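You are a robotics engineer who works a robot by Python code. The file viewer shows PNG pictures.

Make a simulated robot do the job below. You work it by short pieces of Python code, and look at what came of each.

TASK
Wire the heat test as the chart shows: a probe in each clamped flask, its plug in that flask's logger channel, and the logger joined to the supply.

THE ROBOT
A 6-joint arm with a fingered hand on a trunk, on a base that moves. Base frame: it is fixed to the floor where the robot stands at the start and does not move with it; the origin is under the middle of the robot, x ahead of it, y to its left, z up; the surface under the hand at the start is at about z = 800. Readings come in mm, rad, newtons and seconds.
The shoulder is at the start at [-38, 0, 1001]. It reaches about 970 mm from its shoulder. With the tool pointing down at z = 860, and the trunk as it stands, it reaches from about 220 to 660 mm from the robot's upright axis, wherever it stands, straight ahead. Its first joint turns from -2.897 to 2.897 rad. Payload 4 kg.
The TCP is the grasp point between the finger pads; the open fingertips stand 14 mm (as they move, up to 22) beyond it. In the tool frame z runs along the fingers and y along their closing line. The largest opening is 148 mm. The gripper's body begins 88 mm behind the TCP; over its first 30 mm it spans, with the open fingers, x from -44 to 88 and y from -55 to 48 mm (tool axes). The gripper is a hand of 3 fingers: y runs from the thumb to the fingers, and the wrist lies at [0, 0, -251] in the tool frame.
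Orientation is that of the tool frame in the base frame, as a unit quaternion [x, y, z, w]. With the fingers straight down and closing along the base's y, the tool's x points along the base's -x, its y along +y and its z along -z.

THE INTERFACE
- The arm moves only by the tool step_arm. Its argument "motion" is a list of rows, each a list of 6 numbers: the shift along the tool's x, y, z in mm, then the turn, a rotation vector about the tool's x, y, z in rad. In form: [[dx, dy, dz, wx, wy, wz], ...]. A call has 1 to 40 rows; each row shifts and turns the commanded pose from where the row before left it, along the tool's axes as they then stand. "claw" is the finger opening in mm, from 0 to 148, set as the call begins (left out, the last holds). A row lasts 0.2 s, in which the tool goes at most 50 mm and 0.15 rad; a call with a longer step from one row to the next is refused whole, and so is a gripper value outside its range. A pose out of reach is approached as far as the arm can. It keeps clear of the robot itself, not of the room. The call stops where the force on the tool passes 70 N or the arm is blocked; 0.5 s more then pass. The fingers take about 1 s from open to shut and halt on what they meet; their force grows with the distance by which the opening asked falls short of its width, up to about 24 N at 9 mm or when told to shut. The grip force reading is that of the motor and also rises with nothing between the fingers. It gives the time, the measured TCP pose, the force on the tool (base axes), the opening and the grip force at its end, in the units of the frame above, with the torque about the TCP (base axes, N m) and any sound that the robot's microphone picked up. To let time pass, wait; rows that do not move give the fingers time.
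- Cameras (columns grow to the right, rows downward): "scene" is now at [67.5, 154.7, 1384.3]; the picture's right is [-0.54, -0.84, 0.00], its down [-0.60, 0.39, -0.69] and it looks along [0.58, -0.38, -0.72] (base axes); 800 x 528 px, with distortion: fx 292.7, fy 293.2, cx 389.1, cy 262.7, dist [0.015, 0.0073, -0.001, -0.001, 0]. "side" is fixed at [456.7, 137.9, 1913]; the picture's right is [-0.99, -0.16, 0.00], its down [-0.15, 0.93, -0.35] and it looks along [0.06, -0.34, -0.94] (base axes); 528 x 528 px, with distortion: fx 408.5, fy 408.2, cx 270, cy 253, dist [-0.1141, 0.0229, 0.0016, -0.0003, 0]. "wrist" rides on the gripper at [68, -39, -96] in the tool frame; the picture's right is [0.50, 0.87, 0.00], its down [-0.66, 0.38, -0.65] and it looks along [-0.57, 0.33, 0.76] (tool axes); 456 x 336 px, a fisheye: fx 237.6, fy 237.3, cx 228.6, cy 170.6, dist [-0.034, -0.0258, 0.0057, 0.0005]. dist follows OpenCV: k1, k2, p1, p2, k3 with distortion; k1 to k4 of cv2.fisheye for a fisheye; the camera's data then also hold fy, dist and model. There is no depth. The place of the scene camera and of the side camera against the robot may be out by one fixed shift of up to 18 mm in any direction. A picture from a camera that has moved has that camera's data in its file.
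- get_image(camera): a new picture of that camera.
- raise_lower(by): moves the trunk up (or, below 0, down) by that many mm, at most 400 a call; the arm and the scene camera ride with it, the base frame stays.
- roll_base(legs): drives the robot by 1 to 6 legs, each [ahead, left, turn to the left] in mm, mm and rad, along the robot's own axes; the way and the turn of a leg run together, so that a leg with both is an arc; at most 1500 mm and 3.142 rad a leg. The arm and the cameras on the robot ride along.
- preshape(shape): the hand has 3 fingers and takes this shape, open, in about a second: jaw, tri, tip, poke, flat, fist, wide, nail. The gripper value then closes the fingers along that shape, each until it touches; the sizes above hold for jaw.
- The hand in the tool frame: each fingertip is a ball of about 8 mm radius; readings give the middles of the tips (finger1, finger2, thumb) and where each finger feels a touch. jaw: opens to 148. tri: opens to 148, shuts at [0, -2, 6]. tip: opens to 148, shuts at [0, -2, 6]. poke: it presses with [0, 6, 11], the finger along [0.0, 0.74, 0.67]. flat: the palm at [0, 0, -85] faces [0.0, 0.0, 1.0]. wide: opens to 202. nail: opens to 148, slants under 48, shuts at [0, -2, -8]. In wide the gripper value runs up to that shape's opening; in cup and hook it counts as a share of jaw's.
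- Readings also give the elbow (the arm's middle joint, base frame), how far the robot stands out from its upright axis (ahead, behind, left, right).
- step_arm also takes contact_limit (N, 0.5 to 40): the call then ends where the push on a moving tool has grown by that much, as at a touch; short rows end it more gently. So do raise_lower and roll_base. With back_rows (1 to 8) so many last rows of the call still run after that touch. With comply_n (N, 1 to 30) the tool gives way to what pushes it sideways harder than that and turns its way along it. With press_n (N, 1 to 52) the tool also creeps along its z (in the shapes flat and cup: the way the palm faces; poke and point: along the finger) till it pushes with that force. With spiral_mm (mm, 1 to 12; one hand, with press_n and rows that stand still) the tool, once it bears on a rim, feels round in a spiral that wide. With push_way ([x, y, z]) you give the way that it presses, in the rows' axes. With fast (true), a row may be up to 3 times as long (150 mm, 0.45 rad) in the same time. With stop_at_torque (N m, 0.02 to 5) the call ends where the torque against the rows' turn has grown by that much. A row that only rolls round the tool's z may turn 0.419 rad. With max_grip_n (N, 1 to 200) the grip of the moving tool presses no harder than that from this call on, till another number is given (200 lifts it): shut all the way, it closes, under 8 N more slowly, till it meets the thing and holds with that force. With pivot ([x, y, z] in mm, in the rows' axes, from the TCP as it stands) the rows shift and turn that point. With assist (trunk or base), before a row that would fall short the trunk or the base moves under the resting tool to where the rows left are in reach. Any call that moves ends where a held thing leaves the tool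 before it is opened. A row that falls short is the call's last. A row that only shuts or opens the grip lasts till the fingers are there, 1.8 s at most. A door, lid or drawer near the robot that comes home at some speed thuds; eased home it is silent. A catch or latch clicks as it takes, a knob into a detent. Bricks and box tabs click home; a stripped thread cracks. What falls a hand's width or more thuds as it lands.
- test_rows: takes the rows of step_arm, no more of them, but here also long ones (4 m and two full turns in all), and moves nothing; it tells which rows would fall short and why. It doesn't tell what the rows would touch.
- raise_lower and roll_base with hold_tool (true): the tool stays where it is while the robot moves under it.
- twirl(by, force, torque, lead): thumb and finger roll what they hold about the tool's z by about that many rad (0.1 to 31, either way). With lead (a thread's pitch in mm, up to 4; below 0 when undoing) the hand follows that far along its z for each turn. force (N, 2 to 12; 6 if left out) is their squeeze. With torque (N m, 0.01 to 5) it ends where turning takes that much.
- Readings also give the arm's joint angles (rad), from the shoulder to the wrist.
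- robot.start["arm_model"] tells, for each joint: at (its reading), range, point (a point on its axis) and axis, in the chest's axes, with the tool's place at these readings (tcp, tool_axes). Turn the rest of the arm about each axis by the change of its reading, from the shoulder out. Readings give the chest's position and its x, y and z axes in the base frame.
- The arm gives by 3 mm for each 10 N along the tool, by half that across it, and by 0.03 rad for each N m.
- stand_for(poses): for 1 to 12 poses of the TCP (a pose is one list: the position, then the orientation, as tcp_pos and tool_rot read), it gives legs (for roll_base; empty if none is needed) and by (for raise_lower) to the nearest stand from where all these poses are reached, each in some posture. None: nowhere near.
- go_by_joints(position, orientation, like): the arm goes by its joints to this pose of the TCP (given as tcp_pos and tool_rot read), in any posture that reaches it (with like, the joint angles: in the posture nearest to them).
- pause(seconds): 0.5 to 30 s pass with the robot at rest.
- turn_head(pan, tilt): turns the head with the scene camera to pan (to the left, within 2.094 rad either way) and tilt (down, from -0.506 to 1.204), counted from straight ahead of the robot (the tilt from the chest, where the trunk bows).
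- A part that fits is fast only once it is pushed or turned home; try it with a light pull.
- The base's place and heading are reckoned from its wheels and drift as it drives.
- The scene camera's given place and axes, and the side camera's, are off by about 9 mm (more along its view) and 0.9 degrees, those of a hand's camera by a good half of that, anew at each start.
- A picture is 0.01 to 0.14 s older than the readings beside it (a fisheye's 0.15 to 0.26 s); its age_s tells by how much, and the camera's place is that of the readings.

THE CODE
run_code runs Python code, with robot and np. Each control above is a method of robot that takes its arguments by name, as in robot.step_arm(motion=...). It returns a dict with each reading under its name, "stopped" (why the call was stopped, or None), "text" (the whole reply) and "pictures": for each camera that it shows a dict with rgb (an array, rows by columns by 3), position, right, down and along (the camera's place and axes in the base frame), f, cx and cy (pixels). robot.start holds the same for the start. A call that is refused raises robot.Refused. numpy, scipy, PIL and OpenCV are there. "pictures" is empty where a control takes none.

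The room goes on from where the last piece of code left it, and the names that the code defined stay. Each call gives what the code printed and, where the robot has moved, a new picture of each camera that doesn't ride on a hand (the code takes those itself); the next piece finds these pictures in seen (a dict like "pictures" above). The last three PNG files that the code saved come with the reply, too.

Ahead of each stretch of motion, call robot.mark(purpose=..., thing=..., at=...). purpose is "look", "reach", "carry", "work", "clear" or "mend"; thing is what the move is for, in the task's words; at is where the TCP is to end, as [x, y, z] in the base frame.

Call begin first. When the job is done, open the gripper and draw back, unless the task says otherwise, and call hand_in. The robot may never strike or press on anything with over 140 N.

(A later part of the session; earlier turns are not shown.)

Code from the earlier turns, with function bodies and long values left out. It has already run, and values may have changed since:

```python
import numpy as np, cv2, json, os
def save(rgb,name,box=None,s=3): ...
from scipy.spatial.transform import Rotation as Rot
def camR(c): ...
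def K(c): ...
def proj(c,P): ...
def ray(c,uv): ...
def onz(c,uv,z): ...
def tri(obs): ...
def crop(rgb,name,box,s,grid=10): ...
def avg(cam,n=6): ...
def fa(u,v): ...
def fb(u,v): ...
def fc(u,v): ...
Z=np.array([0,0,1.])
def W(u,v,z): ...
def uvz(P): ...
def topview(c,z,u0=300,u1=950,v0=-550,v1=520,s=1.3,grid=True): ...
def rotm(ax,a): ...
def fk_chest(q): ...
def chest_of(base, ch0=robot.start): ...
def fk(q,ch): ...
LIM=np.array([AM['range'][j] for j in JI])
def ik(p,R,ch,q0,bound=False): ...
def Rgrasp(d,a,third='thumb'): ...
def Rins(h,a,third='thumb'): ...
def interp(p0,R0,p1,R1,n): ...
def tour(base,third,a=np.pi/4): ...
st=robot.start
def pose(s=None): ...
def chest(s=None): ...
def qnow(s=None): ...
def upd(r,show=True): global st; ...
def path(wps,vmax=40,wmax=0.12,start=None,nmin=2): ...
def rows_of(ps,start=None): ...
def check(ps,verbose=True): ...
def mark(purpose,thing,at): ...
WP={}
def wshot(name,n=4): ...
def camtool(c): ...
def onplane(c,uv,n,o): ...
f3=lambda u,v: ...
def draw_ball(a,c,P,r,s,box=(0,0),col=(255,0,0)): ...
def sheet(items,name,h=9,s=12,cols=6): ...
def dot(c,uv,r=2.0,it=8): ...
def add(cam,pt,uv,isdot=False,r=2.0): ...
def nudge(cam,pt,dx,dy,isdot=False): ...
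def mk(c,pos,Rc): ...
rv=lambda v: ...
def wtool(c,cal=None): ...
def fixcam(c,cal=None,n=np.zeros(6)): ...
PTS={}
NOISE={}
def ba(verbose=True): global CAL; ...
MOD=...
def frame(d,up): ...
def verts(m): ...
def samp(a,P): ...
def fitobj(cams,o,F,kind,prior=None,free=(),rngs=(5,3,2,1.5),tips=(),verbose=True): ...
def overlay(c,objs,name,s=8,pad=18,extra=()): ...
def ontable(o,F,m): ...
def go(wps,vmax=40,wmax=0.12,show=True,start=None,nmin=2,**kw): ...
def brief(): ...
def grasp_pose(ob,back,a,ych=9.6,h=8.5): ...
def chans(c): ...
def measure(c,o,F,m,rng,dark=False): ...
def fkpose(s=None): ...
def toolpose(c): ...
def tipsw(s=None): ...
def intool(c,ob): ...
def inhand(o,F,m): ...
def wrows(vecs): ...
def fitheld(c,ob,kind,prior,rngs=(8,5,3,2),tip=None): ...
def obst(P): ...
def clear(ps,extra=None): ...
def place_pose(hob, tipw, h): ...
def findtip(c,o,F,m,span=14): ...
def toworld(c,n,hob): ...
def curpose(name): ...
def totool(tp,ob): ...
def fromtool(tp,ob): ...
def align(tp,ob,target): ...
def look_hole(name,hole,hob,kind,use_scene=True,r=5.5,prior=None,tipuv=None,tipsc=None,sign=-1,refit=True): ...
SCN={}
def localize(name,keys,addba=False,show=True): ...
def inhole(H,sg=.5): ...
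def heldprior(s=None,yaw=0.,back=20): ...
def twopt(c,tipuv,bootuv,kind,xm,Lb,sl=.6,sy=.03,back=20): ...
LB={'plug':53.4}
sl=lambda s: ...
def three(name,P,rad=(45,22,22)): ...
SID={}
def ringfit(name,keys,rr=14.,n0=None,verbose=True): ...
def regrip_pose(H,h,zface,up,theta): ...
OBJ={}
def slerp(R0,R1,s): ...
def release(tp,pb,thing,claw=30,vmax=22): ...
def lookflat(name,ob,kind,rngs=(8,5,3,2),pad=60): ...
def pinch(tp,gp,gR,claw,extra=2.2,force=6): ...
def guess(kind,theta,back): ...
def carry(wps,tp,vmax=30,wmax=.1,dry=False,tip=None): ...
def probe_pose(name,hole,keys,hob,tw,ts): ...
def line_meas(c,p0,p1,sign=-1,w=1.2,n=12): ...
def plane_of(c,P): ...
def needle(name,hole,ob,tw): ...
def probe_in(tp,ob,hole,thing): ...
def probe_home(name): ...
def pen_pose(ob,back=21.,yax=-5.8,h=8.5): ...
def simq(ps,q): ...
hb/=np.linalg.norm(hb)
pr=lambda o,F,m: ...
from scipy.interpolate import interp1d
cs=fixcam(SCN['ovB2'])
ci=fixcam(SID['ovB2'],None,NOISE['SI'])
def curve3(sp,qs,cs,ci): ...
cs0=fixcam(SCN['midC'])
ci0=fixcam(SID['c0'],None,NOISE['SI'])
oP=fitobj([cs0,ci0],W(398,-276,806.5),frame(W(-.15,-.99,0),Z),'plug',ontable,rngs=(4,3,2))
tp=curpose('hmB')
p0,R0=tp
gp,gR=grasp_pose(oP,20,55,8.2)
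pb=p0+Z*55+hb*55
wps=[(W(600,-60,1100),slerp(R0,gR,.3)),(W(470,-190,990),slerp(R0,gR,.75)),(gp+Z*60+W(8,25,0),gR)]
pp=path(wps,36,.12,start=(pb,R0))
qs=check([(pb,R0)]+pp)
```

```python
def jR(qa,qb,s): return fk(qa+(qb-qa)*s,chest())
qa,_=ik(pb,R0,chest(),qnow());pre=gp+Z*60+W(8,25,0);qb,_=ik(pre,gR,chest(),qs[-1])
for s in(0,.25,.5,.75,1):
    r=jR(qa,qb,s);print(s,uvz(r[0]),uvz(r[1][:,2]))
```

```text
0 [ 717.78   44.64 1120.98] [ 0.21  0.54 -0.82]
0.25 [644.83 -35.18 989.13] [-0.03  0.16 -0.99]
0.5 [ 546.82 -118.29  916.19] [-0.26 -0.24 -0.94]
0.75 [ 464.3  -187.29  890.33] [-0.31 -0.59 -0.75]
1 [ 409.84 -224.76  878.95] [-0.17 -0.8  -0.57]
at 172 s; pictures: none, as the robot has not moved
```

```python
wps=[(W(635,-35,1095),jR(qa,qb,.22)[1]),(W(535,-125,1010),jR(qa,qb,.52)[1]),(W(450,-195,925),jR(qa,qb,.82)[1]),(pre,gR)]
pp=path(wps,36,.12,start=(pb,R0));qs=check([(pb,R0)]+pp);clear(pp)
t=robot.test_rows(motion=rows_of([(pb,R0)]+pp,tp))['text'];print(t)
assert 'every row is in reach' in t and np.minimum(qs-LIM[:,0],LIM[:,1]-qs).min()>.15
s1=release(tp,pb,'probe for the blue flask',claw=36)
mark('reach','plug of the blue flask probe',gp)
go(wps,36,.12,start=s1,claw=25)
c=wshot('preP');cc=fixcam(c);overlay(cc,[oP],'a.png',pad=70);save(c['rgb'],'b.png',None,2.5)
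```

```text
rows 26 qend [ 0.34  0.27  2.25 -1.1   1.04 -0.52] err 0.000 margin [2.36 1.56 0.32 1.76 0.39 2.32] min|q5| 1.04 maxdq [0.11 0.03 0.09 0.1  0.16 0.08]
clear {'palm': (86, 'table', 24), 'cuff': (134, 'table', 24), 'wrist': (162, 'table', 24), 'cam': (149, 'table', 24), 'k1': (71, 'table', 24), 'k2': (71, 'table', 24), 'kt': (130, 'table', 24)}
every row is in reach
fingertips at the last pose, as now bent (base frame): [[316.0, -328.0, 864.0], [339.0, -340.0, 863.0], [321.0, -344.0, 881.0]]
time_s: 175.3 | tcp_pos: [698.9, -172.0, 1119.7] | force: [-0.8, -0.9, -0.3] | torque: [0.01, -0.01, -0.01] | finger_gap: 35.6 | gripper_force: 0.1 | fingertips: [[22.4, 12.7, 5.9], [-21.8, 13.0, 6.1], [0.0, -26.5, 6.3]] | joint angles: [0.494, 0.461, 0.0, 0.92, 0.71, 1.477, 0.67]
time_s: 180.7 | tcp_pos: [325.7, -334.0, 873.0] | force: [-0.4, 0.1, 0.2] | torque: [0.01, -0.03, -0.01] | finger_gap: 25.6 | gripper_force: 0.0 | fingertips: [[18.7, 10.1, 5.1], [-17.2, 9.7, 5.8], [-0.7, -19.7, 5.0]] | joint angles: [0.337, 0.283, 0.0, 2.246, -1.089, 1.028, -0.518]
  off [ 1.84  3.04 -5.95] [ 0.78 -0.11  0.12]
at 181 s; pictures: scene, side, a.png, b.png
```

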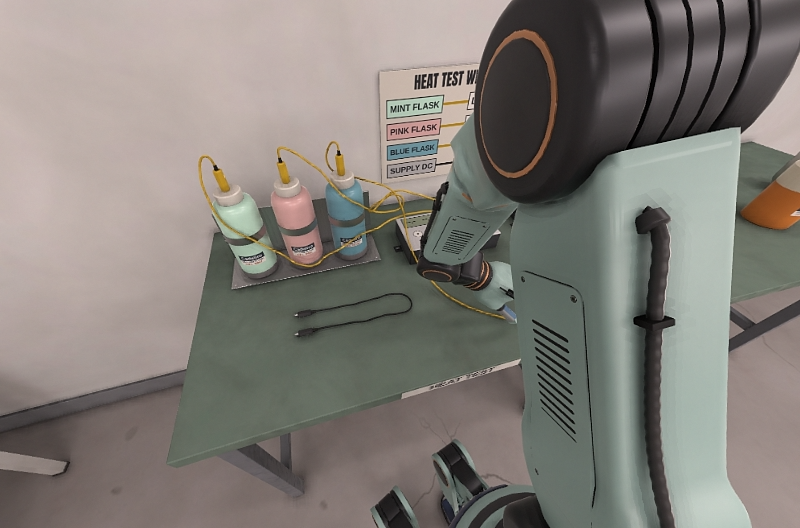

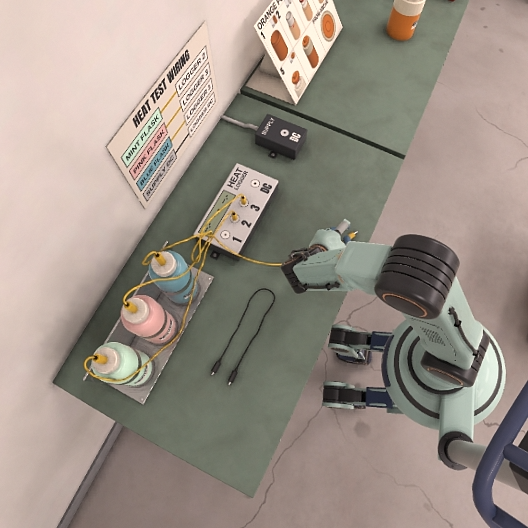

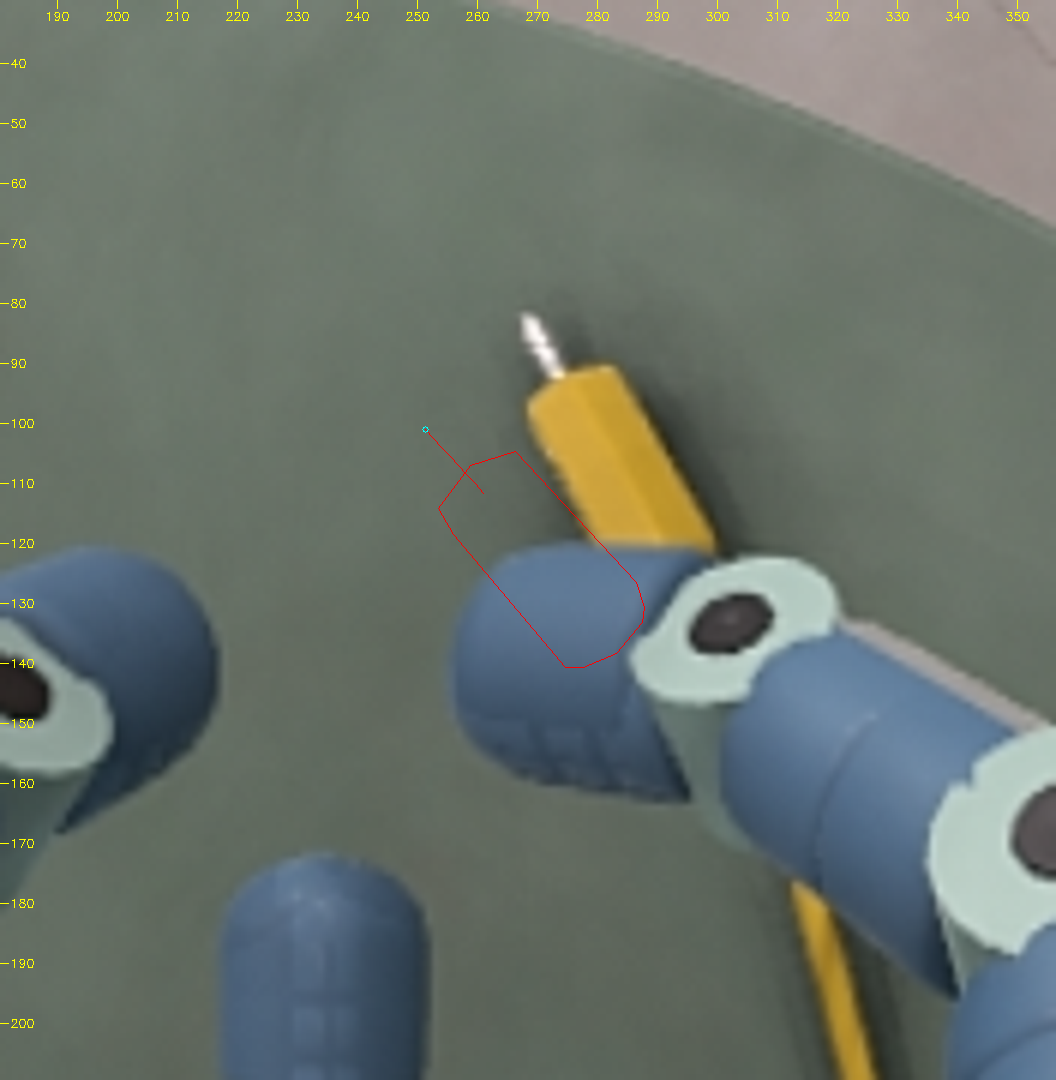

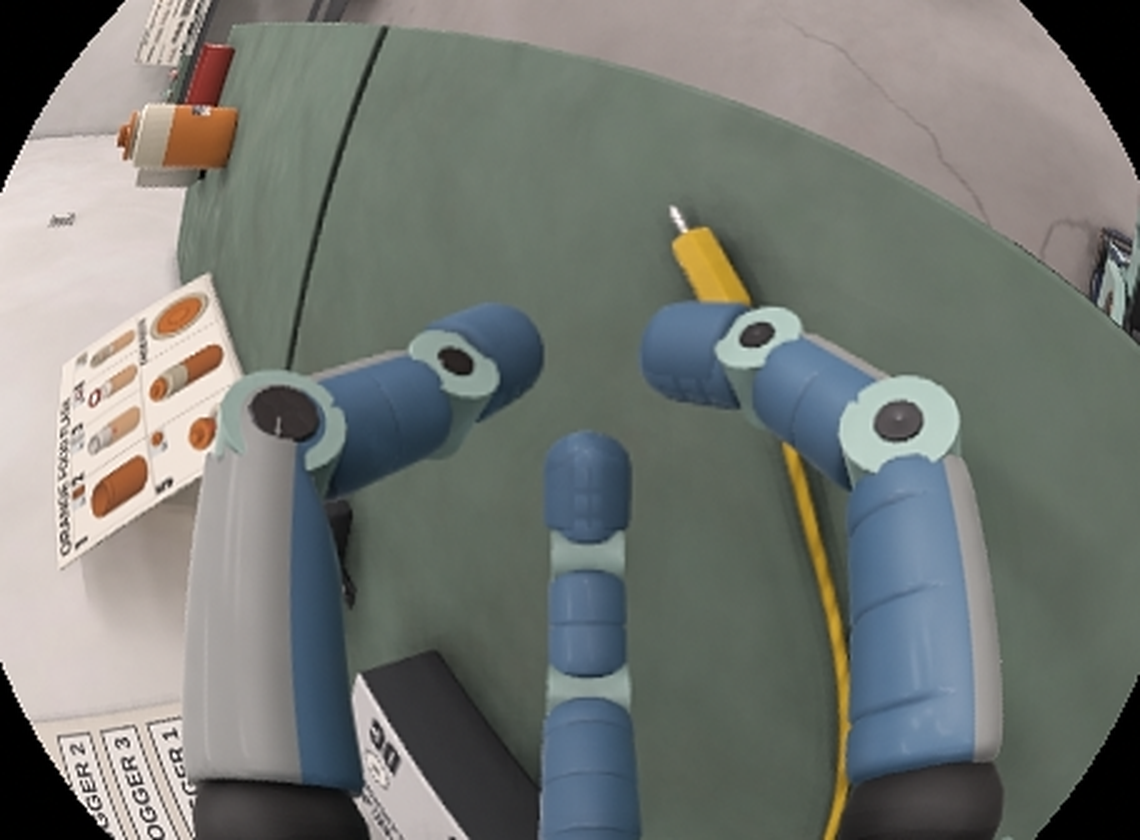

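```python
A=onz(cc,(267.8,81.3),806.54);B=onz(cc,(289.8,120),806.54);d=(A-B)/np.linalg.norm(A-B)
oP2=fitobj([cc],A-d*14.3,frame(d,Z),'plug',ontable,rngs=(3,2),tips=[(cc,np.array([267.8,81.3]),.6)]);print(uvz(oP2[0]),uvz(oP2[1][:,0]))
overlay(cc,[oP2],'a.png',pad=30)
SID['preP']=avg('side');ci=fixcam(SID['preP'],None,NOISE['SI']);overlay(ci,[oP2],'b.png',s=14)
gp,gR=grasp_pose(oP2,20,55,8.2);print(uvz(gp),ik(gp,gR,chest(),qnow()))
```

```text
plug n [30] rms 0.68 o [ 283.43 -365.27  806.55] d [-67.7 -73.6   0.1] up [-0.  0.  1.] {}
[ 379.7  -263.79  806.55] [-0.43 -0.9   0.  ]
[ 388.48 -245.13  818.95] (array([ 0.42,  0.47,  2.16, -1.01,  1.03, -0.4 ]), np.float64(1.4352269213630872e-15))
at 181 s; pictures: a.png, b.png
```

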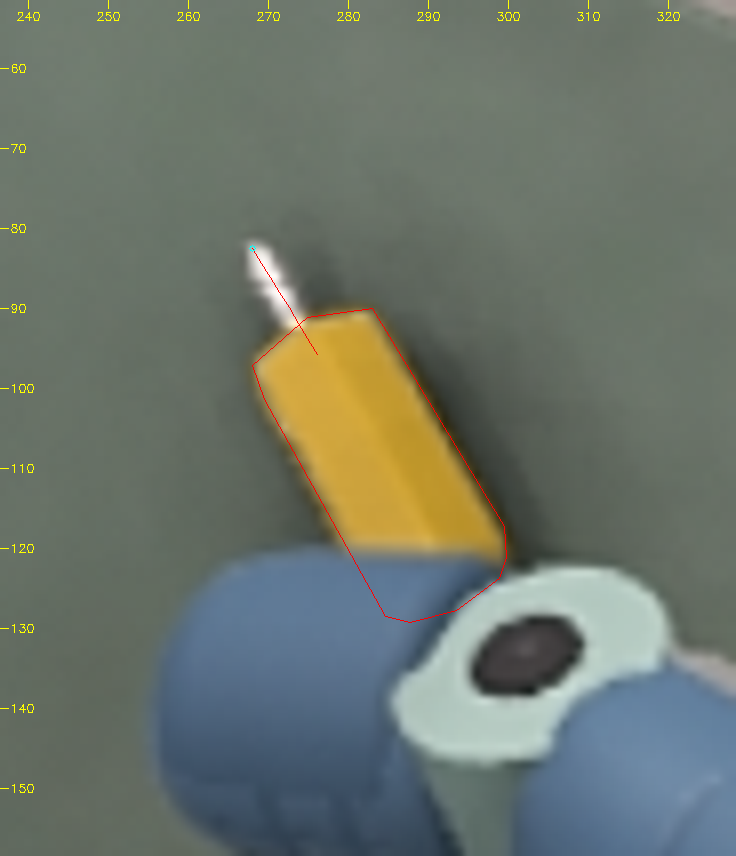

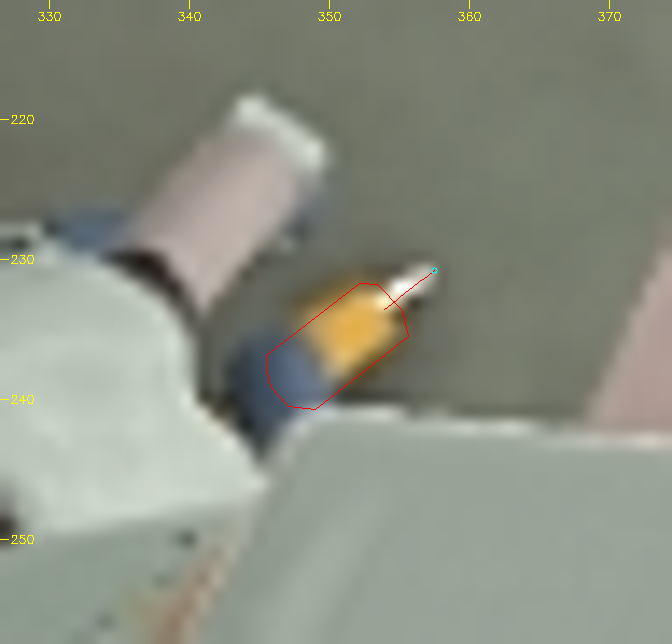

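```python
mark('reach','plug of the blue flask probe',gp)
tp=curpose('preP')
go([(gp+Z*16,gR)],14,.08,start=tp,claw=24)
oP3=lookflat('hovP',oP2,'plug',rngs=(4,3,2),pad=40)
gp,gR=grasp_pose(oP3,20.5,55,8.2);tp=curpose('hovP');print(uvz(gp-tp[0]),uvz(oP3[1][:,0]))
```

```text
time_s: 182.3 | tcp_pos: [298.7, -351.2, 835.0] | force: [0.6, 0.1, 0.2] | torque: [-0.04, -0.04, -0.01] | finger_gap: 25.6 | gripper_force: 0.1 | fingertips: [[18.7, 10.1, 5.1], [-17.2, 9.7, 5.8], [0.5, -20.3, 6.0]] | joint angles: [0.424, 0.426, 0.0, 2.159, -0.988, 1.052, -0.442]
  off [ 1.31 -1.11  0.05] [-0.01 -0.01 -0.1 ]
plug n [36] rms 1.06 o [ 285.21 -365.49  806.51] d [-69.4 -72.    0.1] up [ 0. -0.  1.] {}
moved [ 1.77  0.32 -0.04]
[  0.93   1.31 -16.68] [-0.45 -0.89  0.  ]
at 182 s; pictures: scene, side, a.png
```

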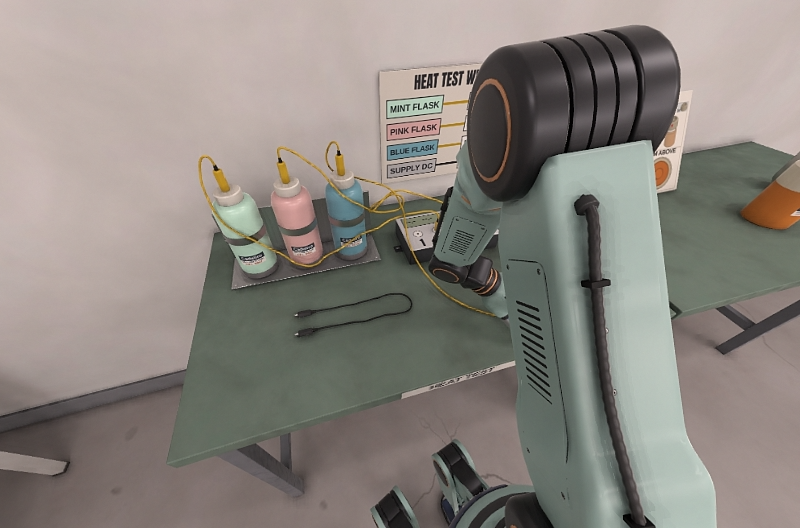

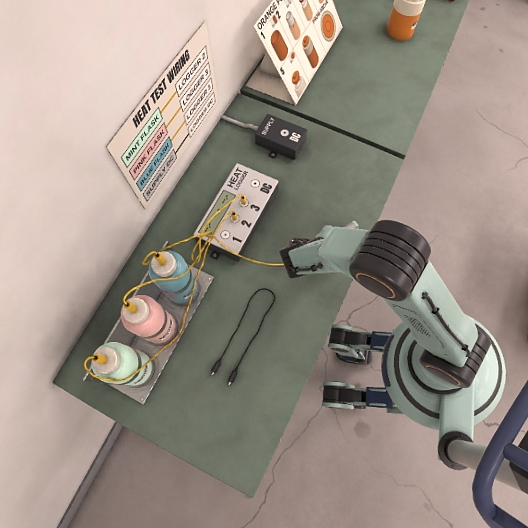

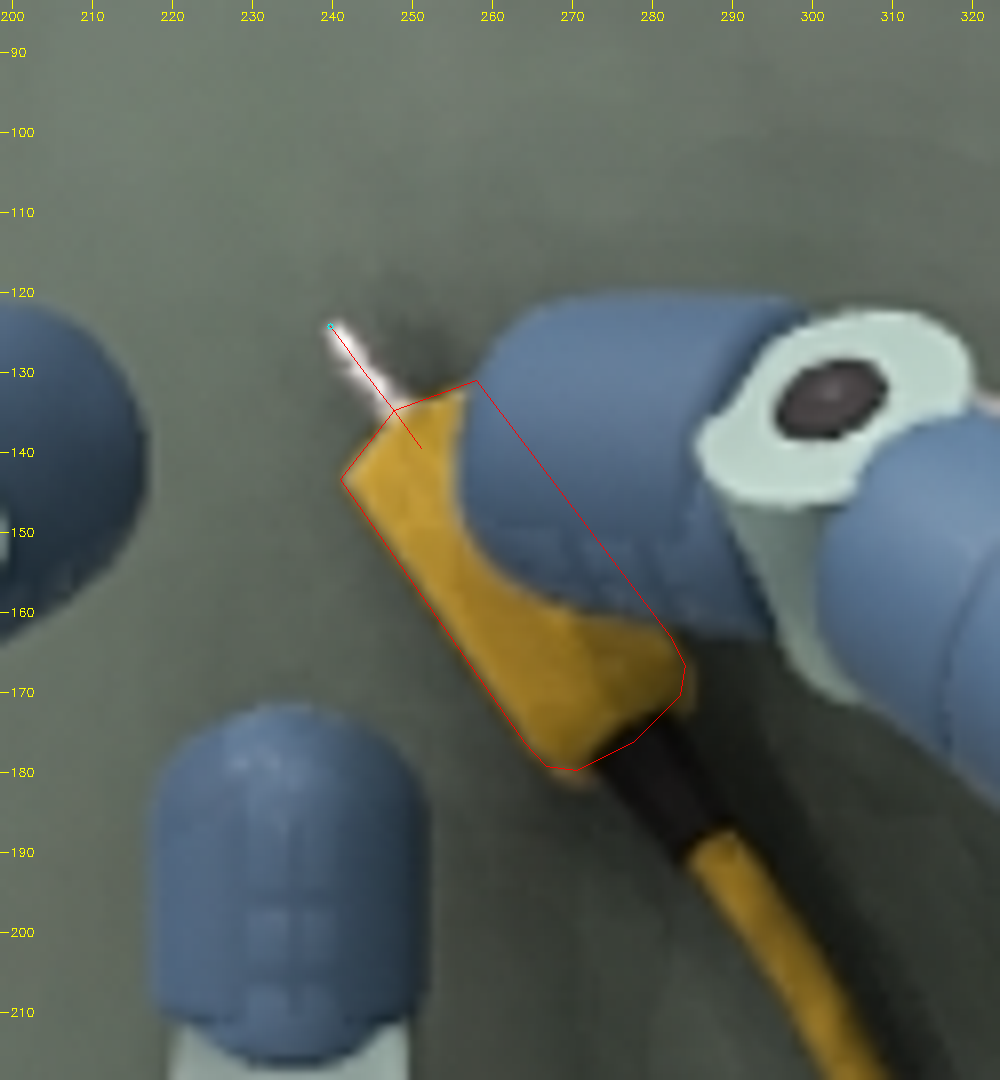

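```python
gp,gR=grasp_pose(oP3,21,55,8.2)
pinch(tp,gp,gR,24,extra=2.3,force=6)
c=wshot('gP');save(c['rgb'],'a.png',(150,70,330,240),5);tp=curpose('gP');print(tp[0]-gp)
h1=W(-1,0.0,0)
hG=(np.array([0,-17.05,31.33])-np.array([0,-.81,.586])*14.3,frame(np.array([0,-.81,.586]),[0,-.8,-.6]),MOD['plug'])
p1,R1=place_pose(hG,PTS['L1']+Z*10+W(-3,0,0),h1)
pm,Rm=place_pose(hG,W(520,-215,895),W(-.75,-.65,0))
pn,Rn=place_pose(hG,W(635,-112,880),W(-.98,-.2,0))
wps=[(tp[0]+Z*55+W(25,8,0),slerp(tp[1],Rm,.2)),(pm,Rm),(pn,Rn),(p1,R1)]
qs=carry(wps,tp,26,.11,dry=True,tip=np.array([0,-17,31.]))
```

```text
time_s: 184.5 | tcp_pos: [298.8, -348.7, 820.8] | force: [0.1, -0.3, 3.3] | torque: [-0.01, 0.01, 0.03] | finger_gap: 24.8 | gripper_force: 0.0 | fingertips: [[16.4, 9.4, 6.2], [-17.1, 8.5, 6.1], [0.5, -20.3, 6.0]] | touch: [[19.7, 15.8, 10.9], [-19.4, 16.2, 10.8], -] | joint angles: [0.417, 0.471, 0.0, 2.14, -0.977, 1.049, -0.412] | stopped in row 9: the force on the tool changed by as much as was asked; the commanded pose now lies on the row's line, as far along as the tool got
time_s: 186.2 | tcp_pos: [299.4, -348.9, 817.9] | force: [0.4, 0.1, 2.7] | mean force: [-0.14, 0.1, 1.37] | torque: [0.03, -0.01, 0.02] | finger_gap: 8.8 | gripper_force: 6.3 | fingertips: [[11.9, 5.1, 5.3], [-11.9, 5.0, 4.4], [-0.8, -5.2, 4.1]] | touch: [[6.9, 6.6, 5.7], [-7.3, 8.1, 5.4], [0.5, 0.5, 8.1]] | joint angles: [0.415, 0.476, 0.0, 2.14, -0.979, 1.047, -0.407]
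[-0.64  1.04 -0.76]
rows 31 qend [ 0.49  0.28  2.14  2.67  0.45 -2.74] err 0.000 margin [1.62 1.58 0.32 0.19 0.74 0.26] min|q5| 0.45 maxdq [0.1  0.07 0.06 0.2  0.1  0.18]
clear {'palm': (62, 'table', 0), 'cuff': (116, 'table', 0), 'wrist': (152, 'table', 0), 'cam': (81, 'logger', 27), 'k1': (41, 'table', 0), 'k2': (43, 'table', 0), 'kt': (25, 'logger', 27), 'tip': (12, 'logger', 27)}
at 186 s; pictures: scene, side, a.png
```

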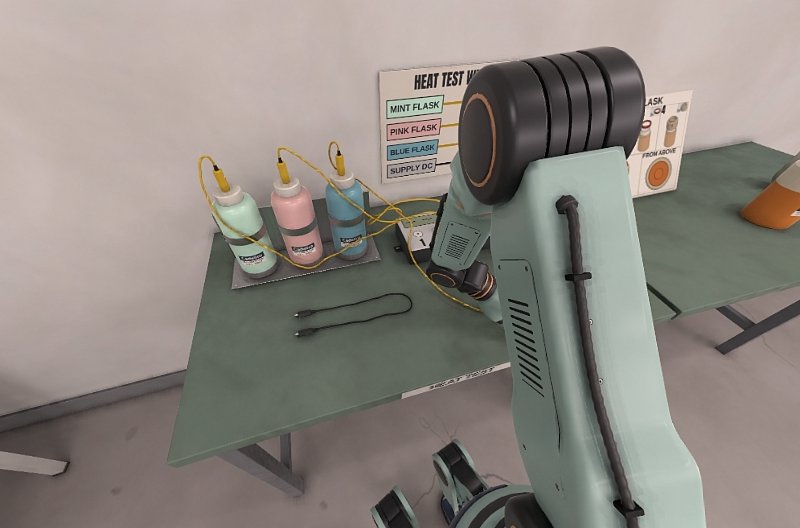

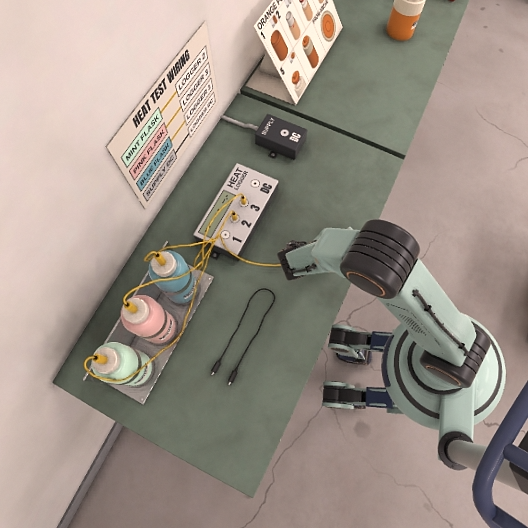

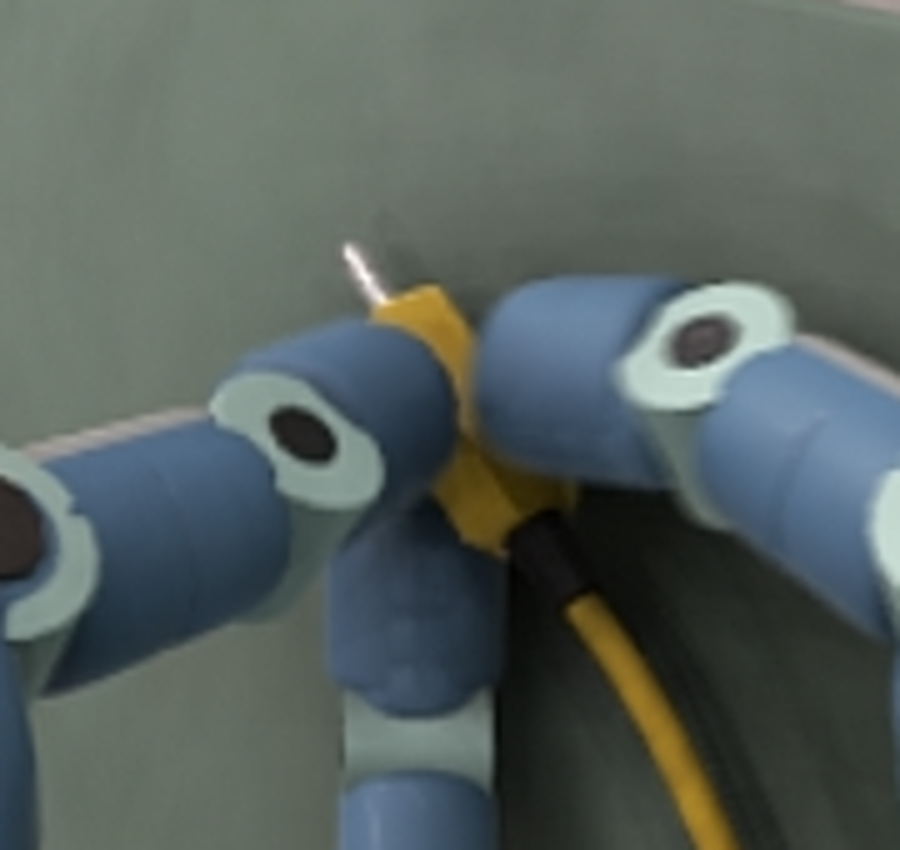

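```python
for hh in [(-1,0),(-.98,-.2),(-.95,-.32),(-.9,-.45)]:
    h1=W(*hh,0);h1/=np.linalg.norm(h1)
    p1,R1=place_pose(hG,PTS['L1']+Z*10+W(-3,0,0),h1)
    pn,Rn=place_pose(hG,W(635,-112,880),h1+W(0,-.15,0))
    wps=[(tp[0]+Z*55+W(25,8,0),slerp(tp[1],Rm,.2)),(pm,Rm),(pn,Rn),(p1,R1)]
    print(hh);q=simq(path(wps,26,.11,start=tp),qnow())
    pg,Rg=regrip_pose(PTS['L1'],h1,7,20,28);simq(path([(pg,Rg)],8,.06,start=(p1-Z*17,R1)),q)
crop(avg('side')['rgb'],'b.png',(165,190,275,290),10);crop(avg('scene')['rgb'],'c.png',(350,170,470,270),10)
```

```text
(-1, 0)
rows 29 qend [ 0.49  0.28  2.14  2.67  0.45 -2.74] err 0.000 margin [1.62 1.58 0.29 0.19 0.74 0.26] min|q5| 0.45 maxdq [0.1  0.08 0.07 0.19 0.11 0.18]
rows 10 qend [ 0.46  0.36  1.74  0.39  0.4  -0.45] err 0.000 margin [2.38 1.7  0.43 0.18 1.56 0.24] min|q5| 0.18 maxdq [0.   0.03 0.06 0.55 0.09 0.55]
(-0.98, -0.2)
rows 29 qend [ 0.59  0.32  2.09  2.2   0.57 -2.48] err 0.000 margin [1.62 1.58 0.38 0.67 0.73 0.52] min|q5| 0.57 maxdq [0.08 0.08 0.05 0.18 0.08 0.18]
rows 10 qend [ 0.51  0.37  1.72  0.61  0.49 -0.86] err 0.000 margin [2.27 1.69 0.47 0.65 1.44 0.5 ] min|q5| 0.36 maxdq [0.01 0.03 0.05 0.26 0.06 0.27]
(-0.95, -0.32)
rows 29 qend [ 0.64  0.35  2.04  1.98  0.66 -2.39] err 0.000 margin [1.62 1.58 0.43 0.89 0.73 0.56] min|q5| 0.66 maxdq [0.07 0.08 0.03 0.18 0.07 0.18]
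rows 10 qend [ 0.54  0.39  1.69  0.68  0.56 -1.06] err 0.000 margin [2.22 1.67 0.52 0.87 1.35 0.59] min|q5| 0.47 maxdq [0.01 0.03 0.05 0.2  0.05 0.2 ]
(-0.9, -0.45)
rows 29 qend [ 0.69  0.39  1.97  1.77  0.76 -2.32] err 0.000 margin [1.61 1.58 0.43 1.09 0.73 0.56] min|q5| 0.74 maxdq [0.06 0.08 0.02 0.17 0.07 0.17]
rows 10 qend [ 0.56  0.42  1.65  0.73  0.64 -1.23] err 0.000 margin [2.17 1.64 0.59 1.08 1.25 0.67] min|q5| 0.59 maxdq [0.02 0.03 0.05 0.15 0.05 0.16]
at 187 s; pictures: b.png, c.png
```

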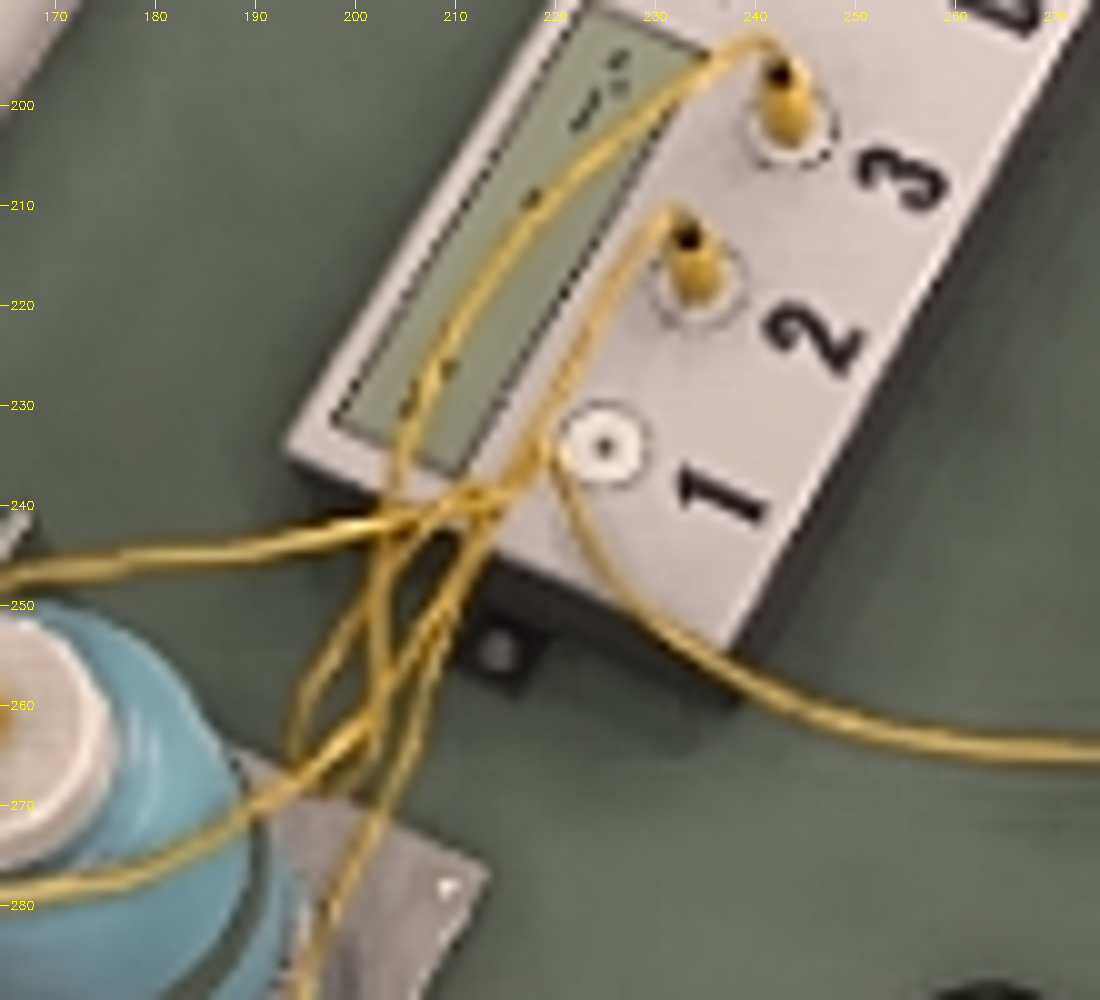

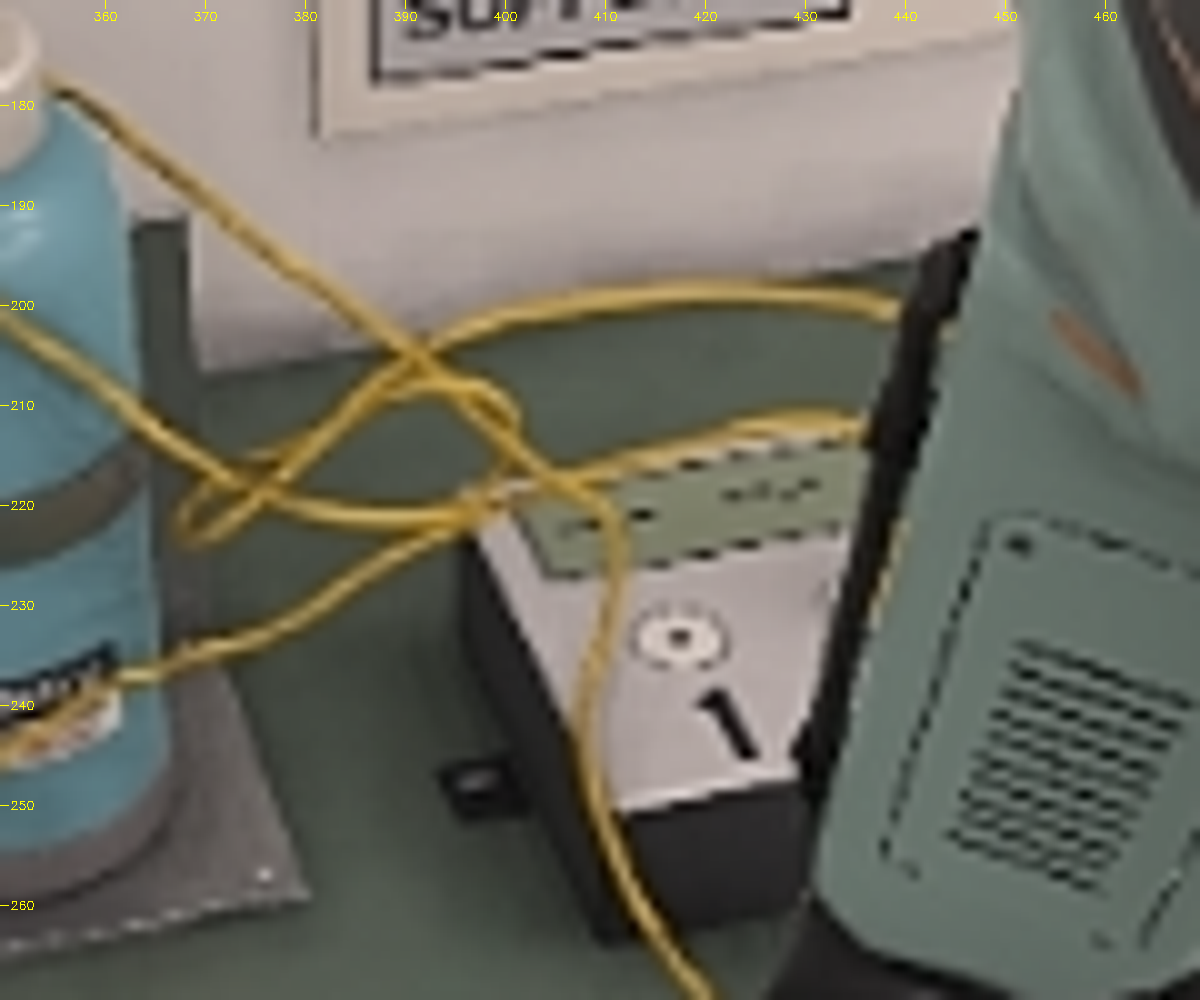

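```python
h1=W(-.95,-.32,0);h1/=np.linalg.norm(h1)
p1,R1=place_pose(hG,PTS['L1']+Z*10,h1)
pm,Rm=place_pose(hG,W(520,-215,895),W(-.7,-.7,0))
pn,Rn=place_pose(hG,W(645,-104,876),W(-.93,-.37,0))
wps=[(tp[0]+Z*55+W(25,8,0),slerp(tp[1],Rm,.2)),(pm,Rm),(pn,Rn)]
mark('carry','plug of the blue flask probe',p1)
carry(wps,tp,26,.11,dry=True,tip=np.array([0,-17,31.]))
carry(wps,tp,26,.11)
three('frL1',PTS['L1']+Z*20,rad=(45,45,45))
```

```text
rows 29 qend [ 0.77  0.28  2.15  1.84  0.78 -2.39] err 0.000 margin [1.62 1.58 0.42 1.02 0.69 0.56] min|q5| 0.75 maxdq [0.08 0.07 0.04 0.17 0.09 0.17]
clear {'palm': (61, 'table', 0), 'cuff': (116, 'table', 0), 'wrist': (152, 'table', 0), 'cam': (107, 'table', 25), 'k1': (41, 'table', 0), 'k2': (43, 'table', 0), 'kt': (67, 'logger', 25), 'tip': (23, 'logger', 25)}
time_s: 193.0 | tcp_pos: [567.5, -292.2, 908.2] | force: [-0.6, -0.2, -0.3] | torque: [0.03, 0.02, -0.05] | finger_gap: 6.9 | gripper_force: 6.4 | fingertips: [[10.4, 5.1, 5.4], [-10.8, 4.4, 3.9], [-0.1, -4.3, 3.6]] | touch: [[4.8, 4.3, 7.1], [-6.1, 6.0, 8.5], -] | joint angles: [0.77, 0.281, 0.0, 2.154, 1.847, 0.784, -2.402]
at 193 s; pictures: scene, side, a.png
```

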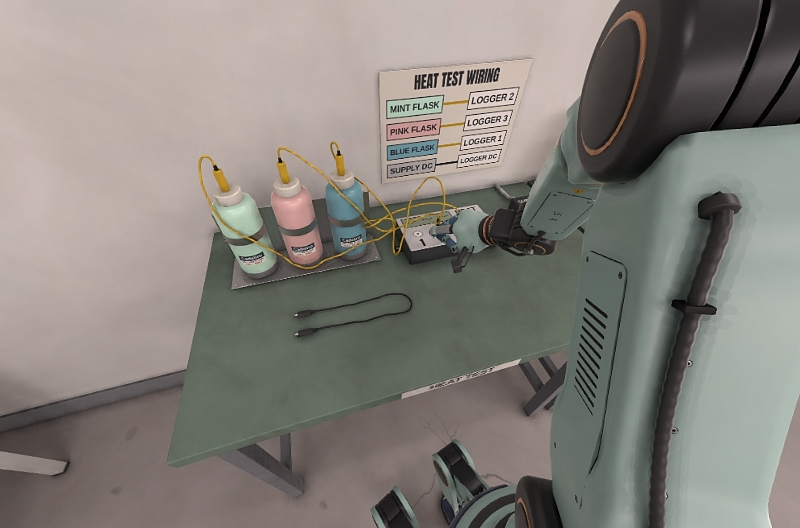

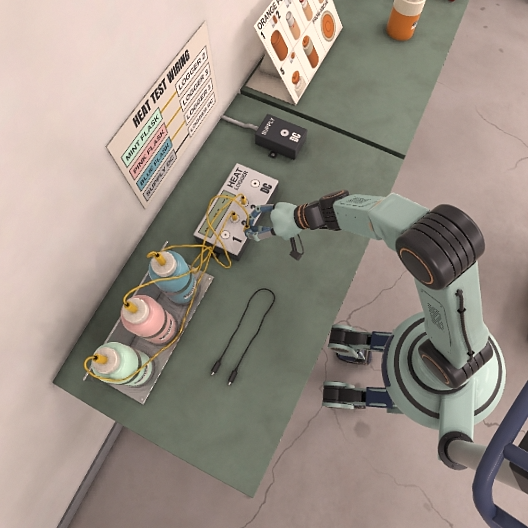

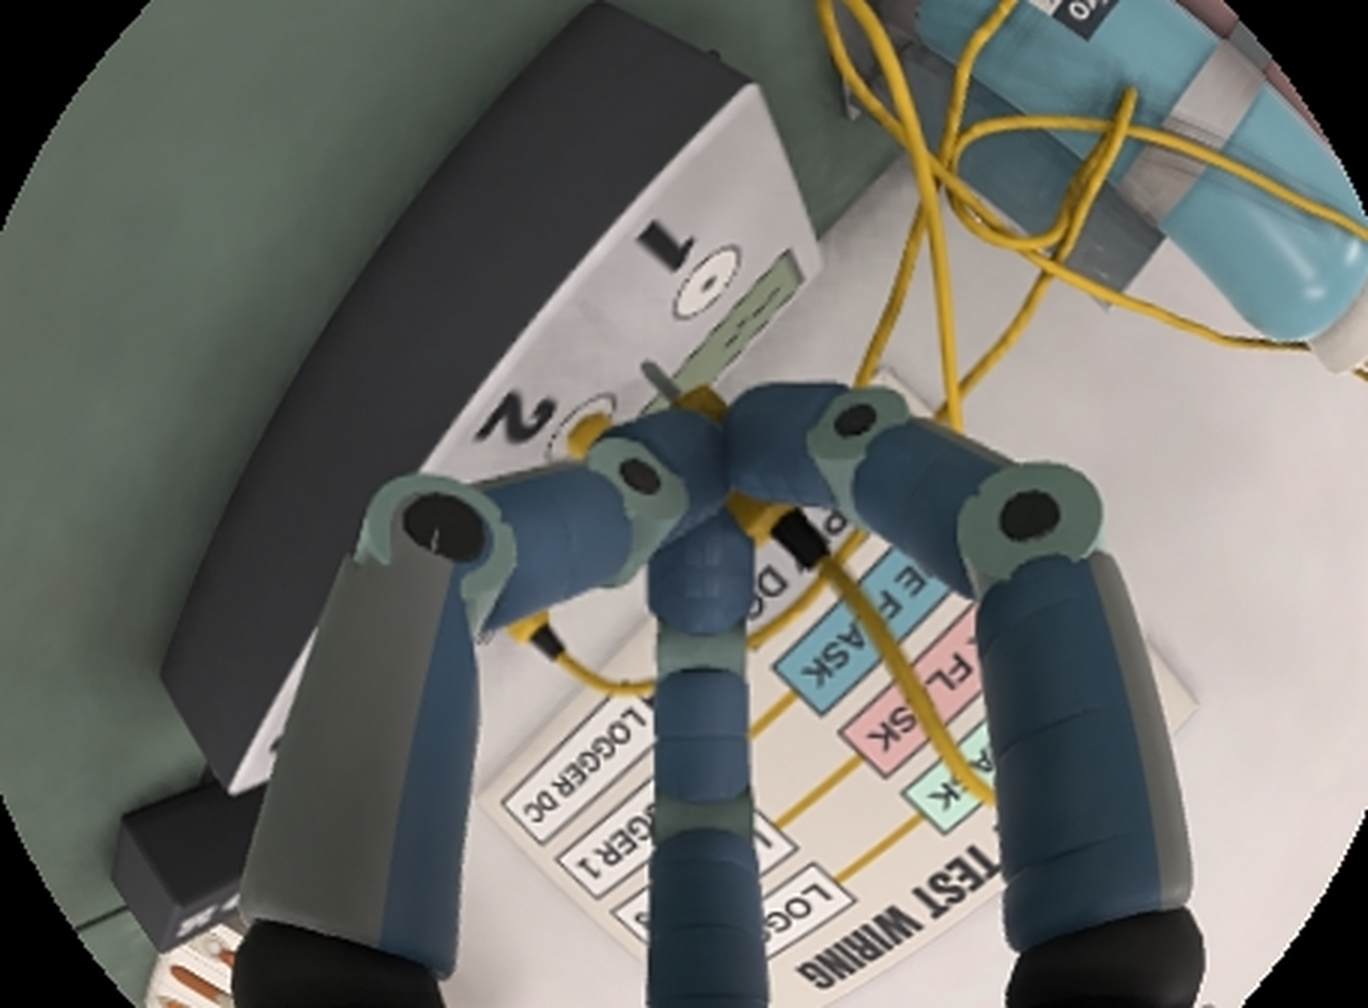

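```python
crop(WP['frL1']['rgb'],'a.png',(200,105,290,200),10,5)
T=np.array(st['fingertips']);xm=(T[0,0]+T[1,0])/2
hP=twopt(WP['frL1'],f3(645,363),f3(821,555),'plug',xm,LB['plug'])
tp=ringfit('frL1',['L1'],12.8)
ob=fromtool(tp,hP);print(uvz(ob[1][:,0]))
p1,R1=place_pose(hP,PTS['L1']+Z*9,h1)
pq,Rq=place_pose(hP,PTS['L1']+Z*16+W(-18,-7,0),h1)
mark('carry','plug of the blue flask probe',p1)
go([(pq,Rq),(p1,R1)],11,.06,start=tp,max_grip_n=8.5)
c=three('ovL1',PTS['L1']+Z*20,rad=(45,45,45));crop(c['rgb'],'c.png',(180,90,290,200),9,5)
```

```text
in-plane length 52.3 tip [ -0.94 -13.31  35.66] d [-0.02 -0.7   0.71] theta 44.7
frL1 n 57 [-0.12 -0.09 -0.3   0.04  0.19 -0.01] r 12.83 rms 0.20
[ 0.16  0.04 -0.99]
time_s: 195.0 | tcp_pos: [629.6, -283.3, 896.8] | force: [-0.8, 0.0, 0.1] | torque: [-0.01, 0.0, -0.04] | finger_gap: 7.5 | gripper_force: 8.2 | fingertips: [[10.5, 4.9, 4.1], [-10.8, 4.4, 3.9], [0.6, -3.3, 3.2]] | touch: [[6.8, 4.7, 7.8], [-6.8, 6.0, 9.1], -] | joint angles: [0.602, 0.321, 0.0, 1.946, 1.574, 0.496, -1.934]
  off [ 1.8   2.02 -1.92] [-0.17  0.27 -0.28]
at 195 s; pictures: scene, side, a.png, c.png
```

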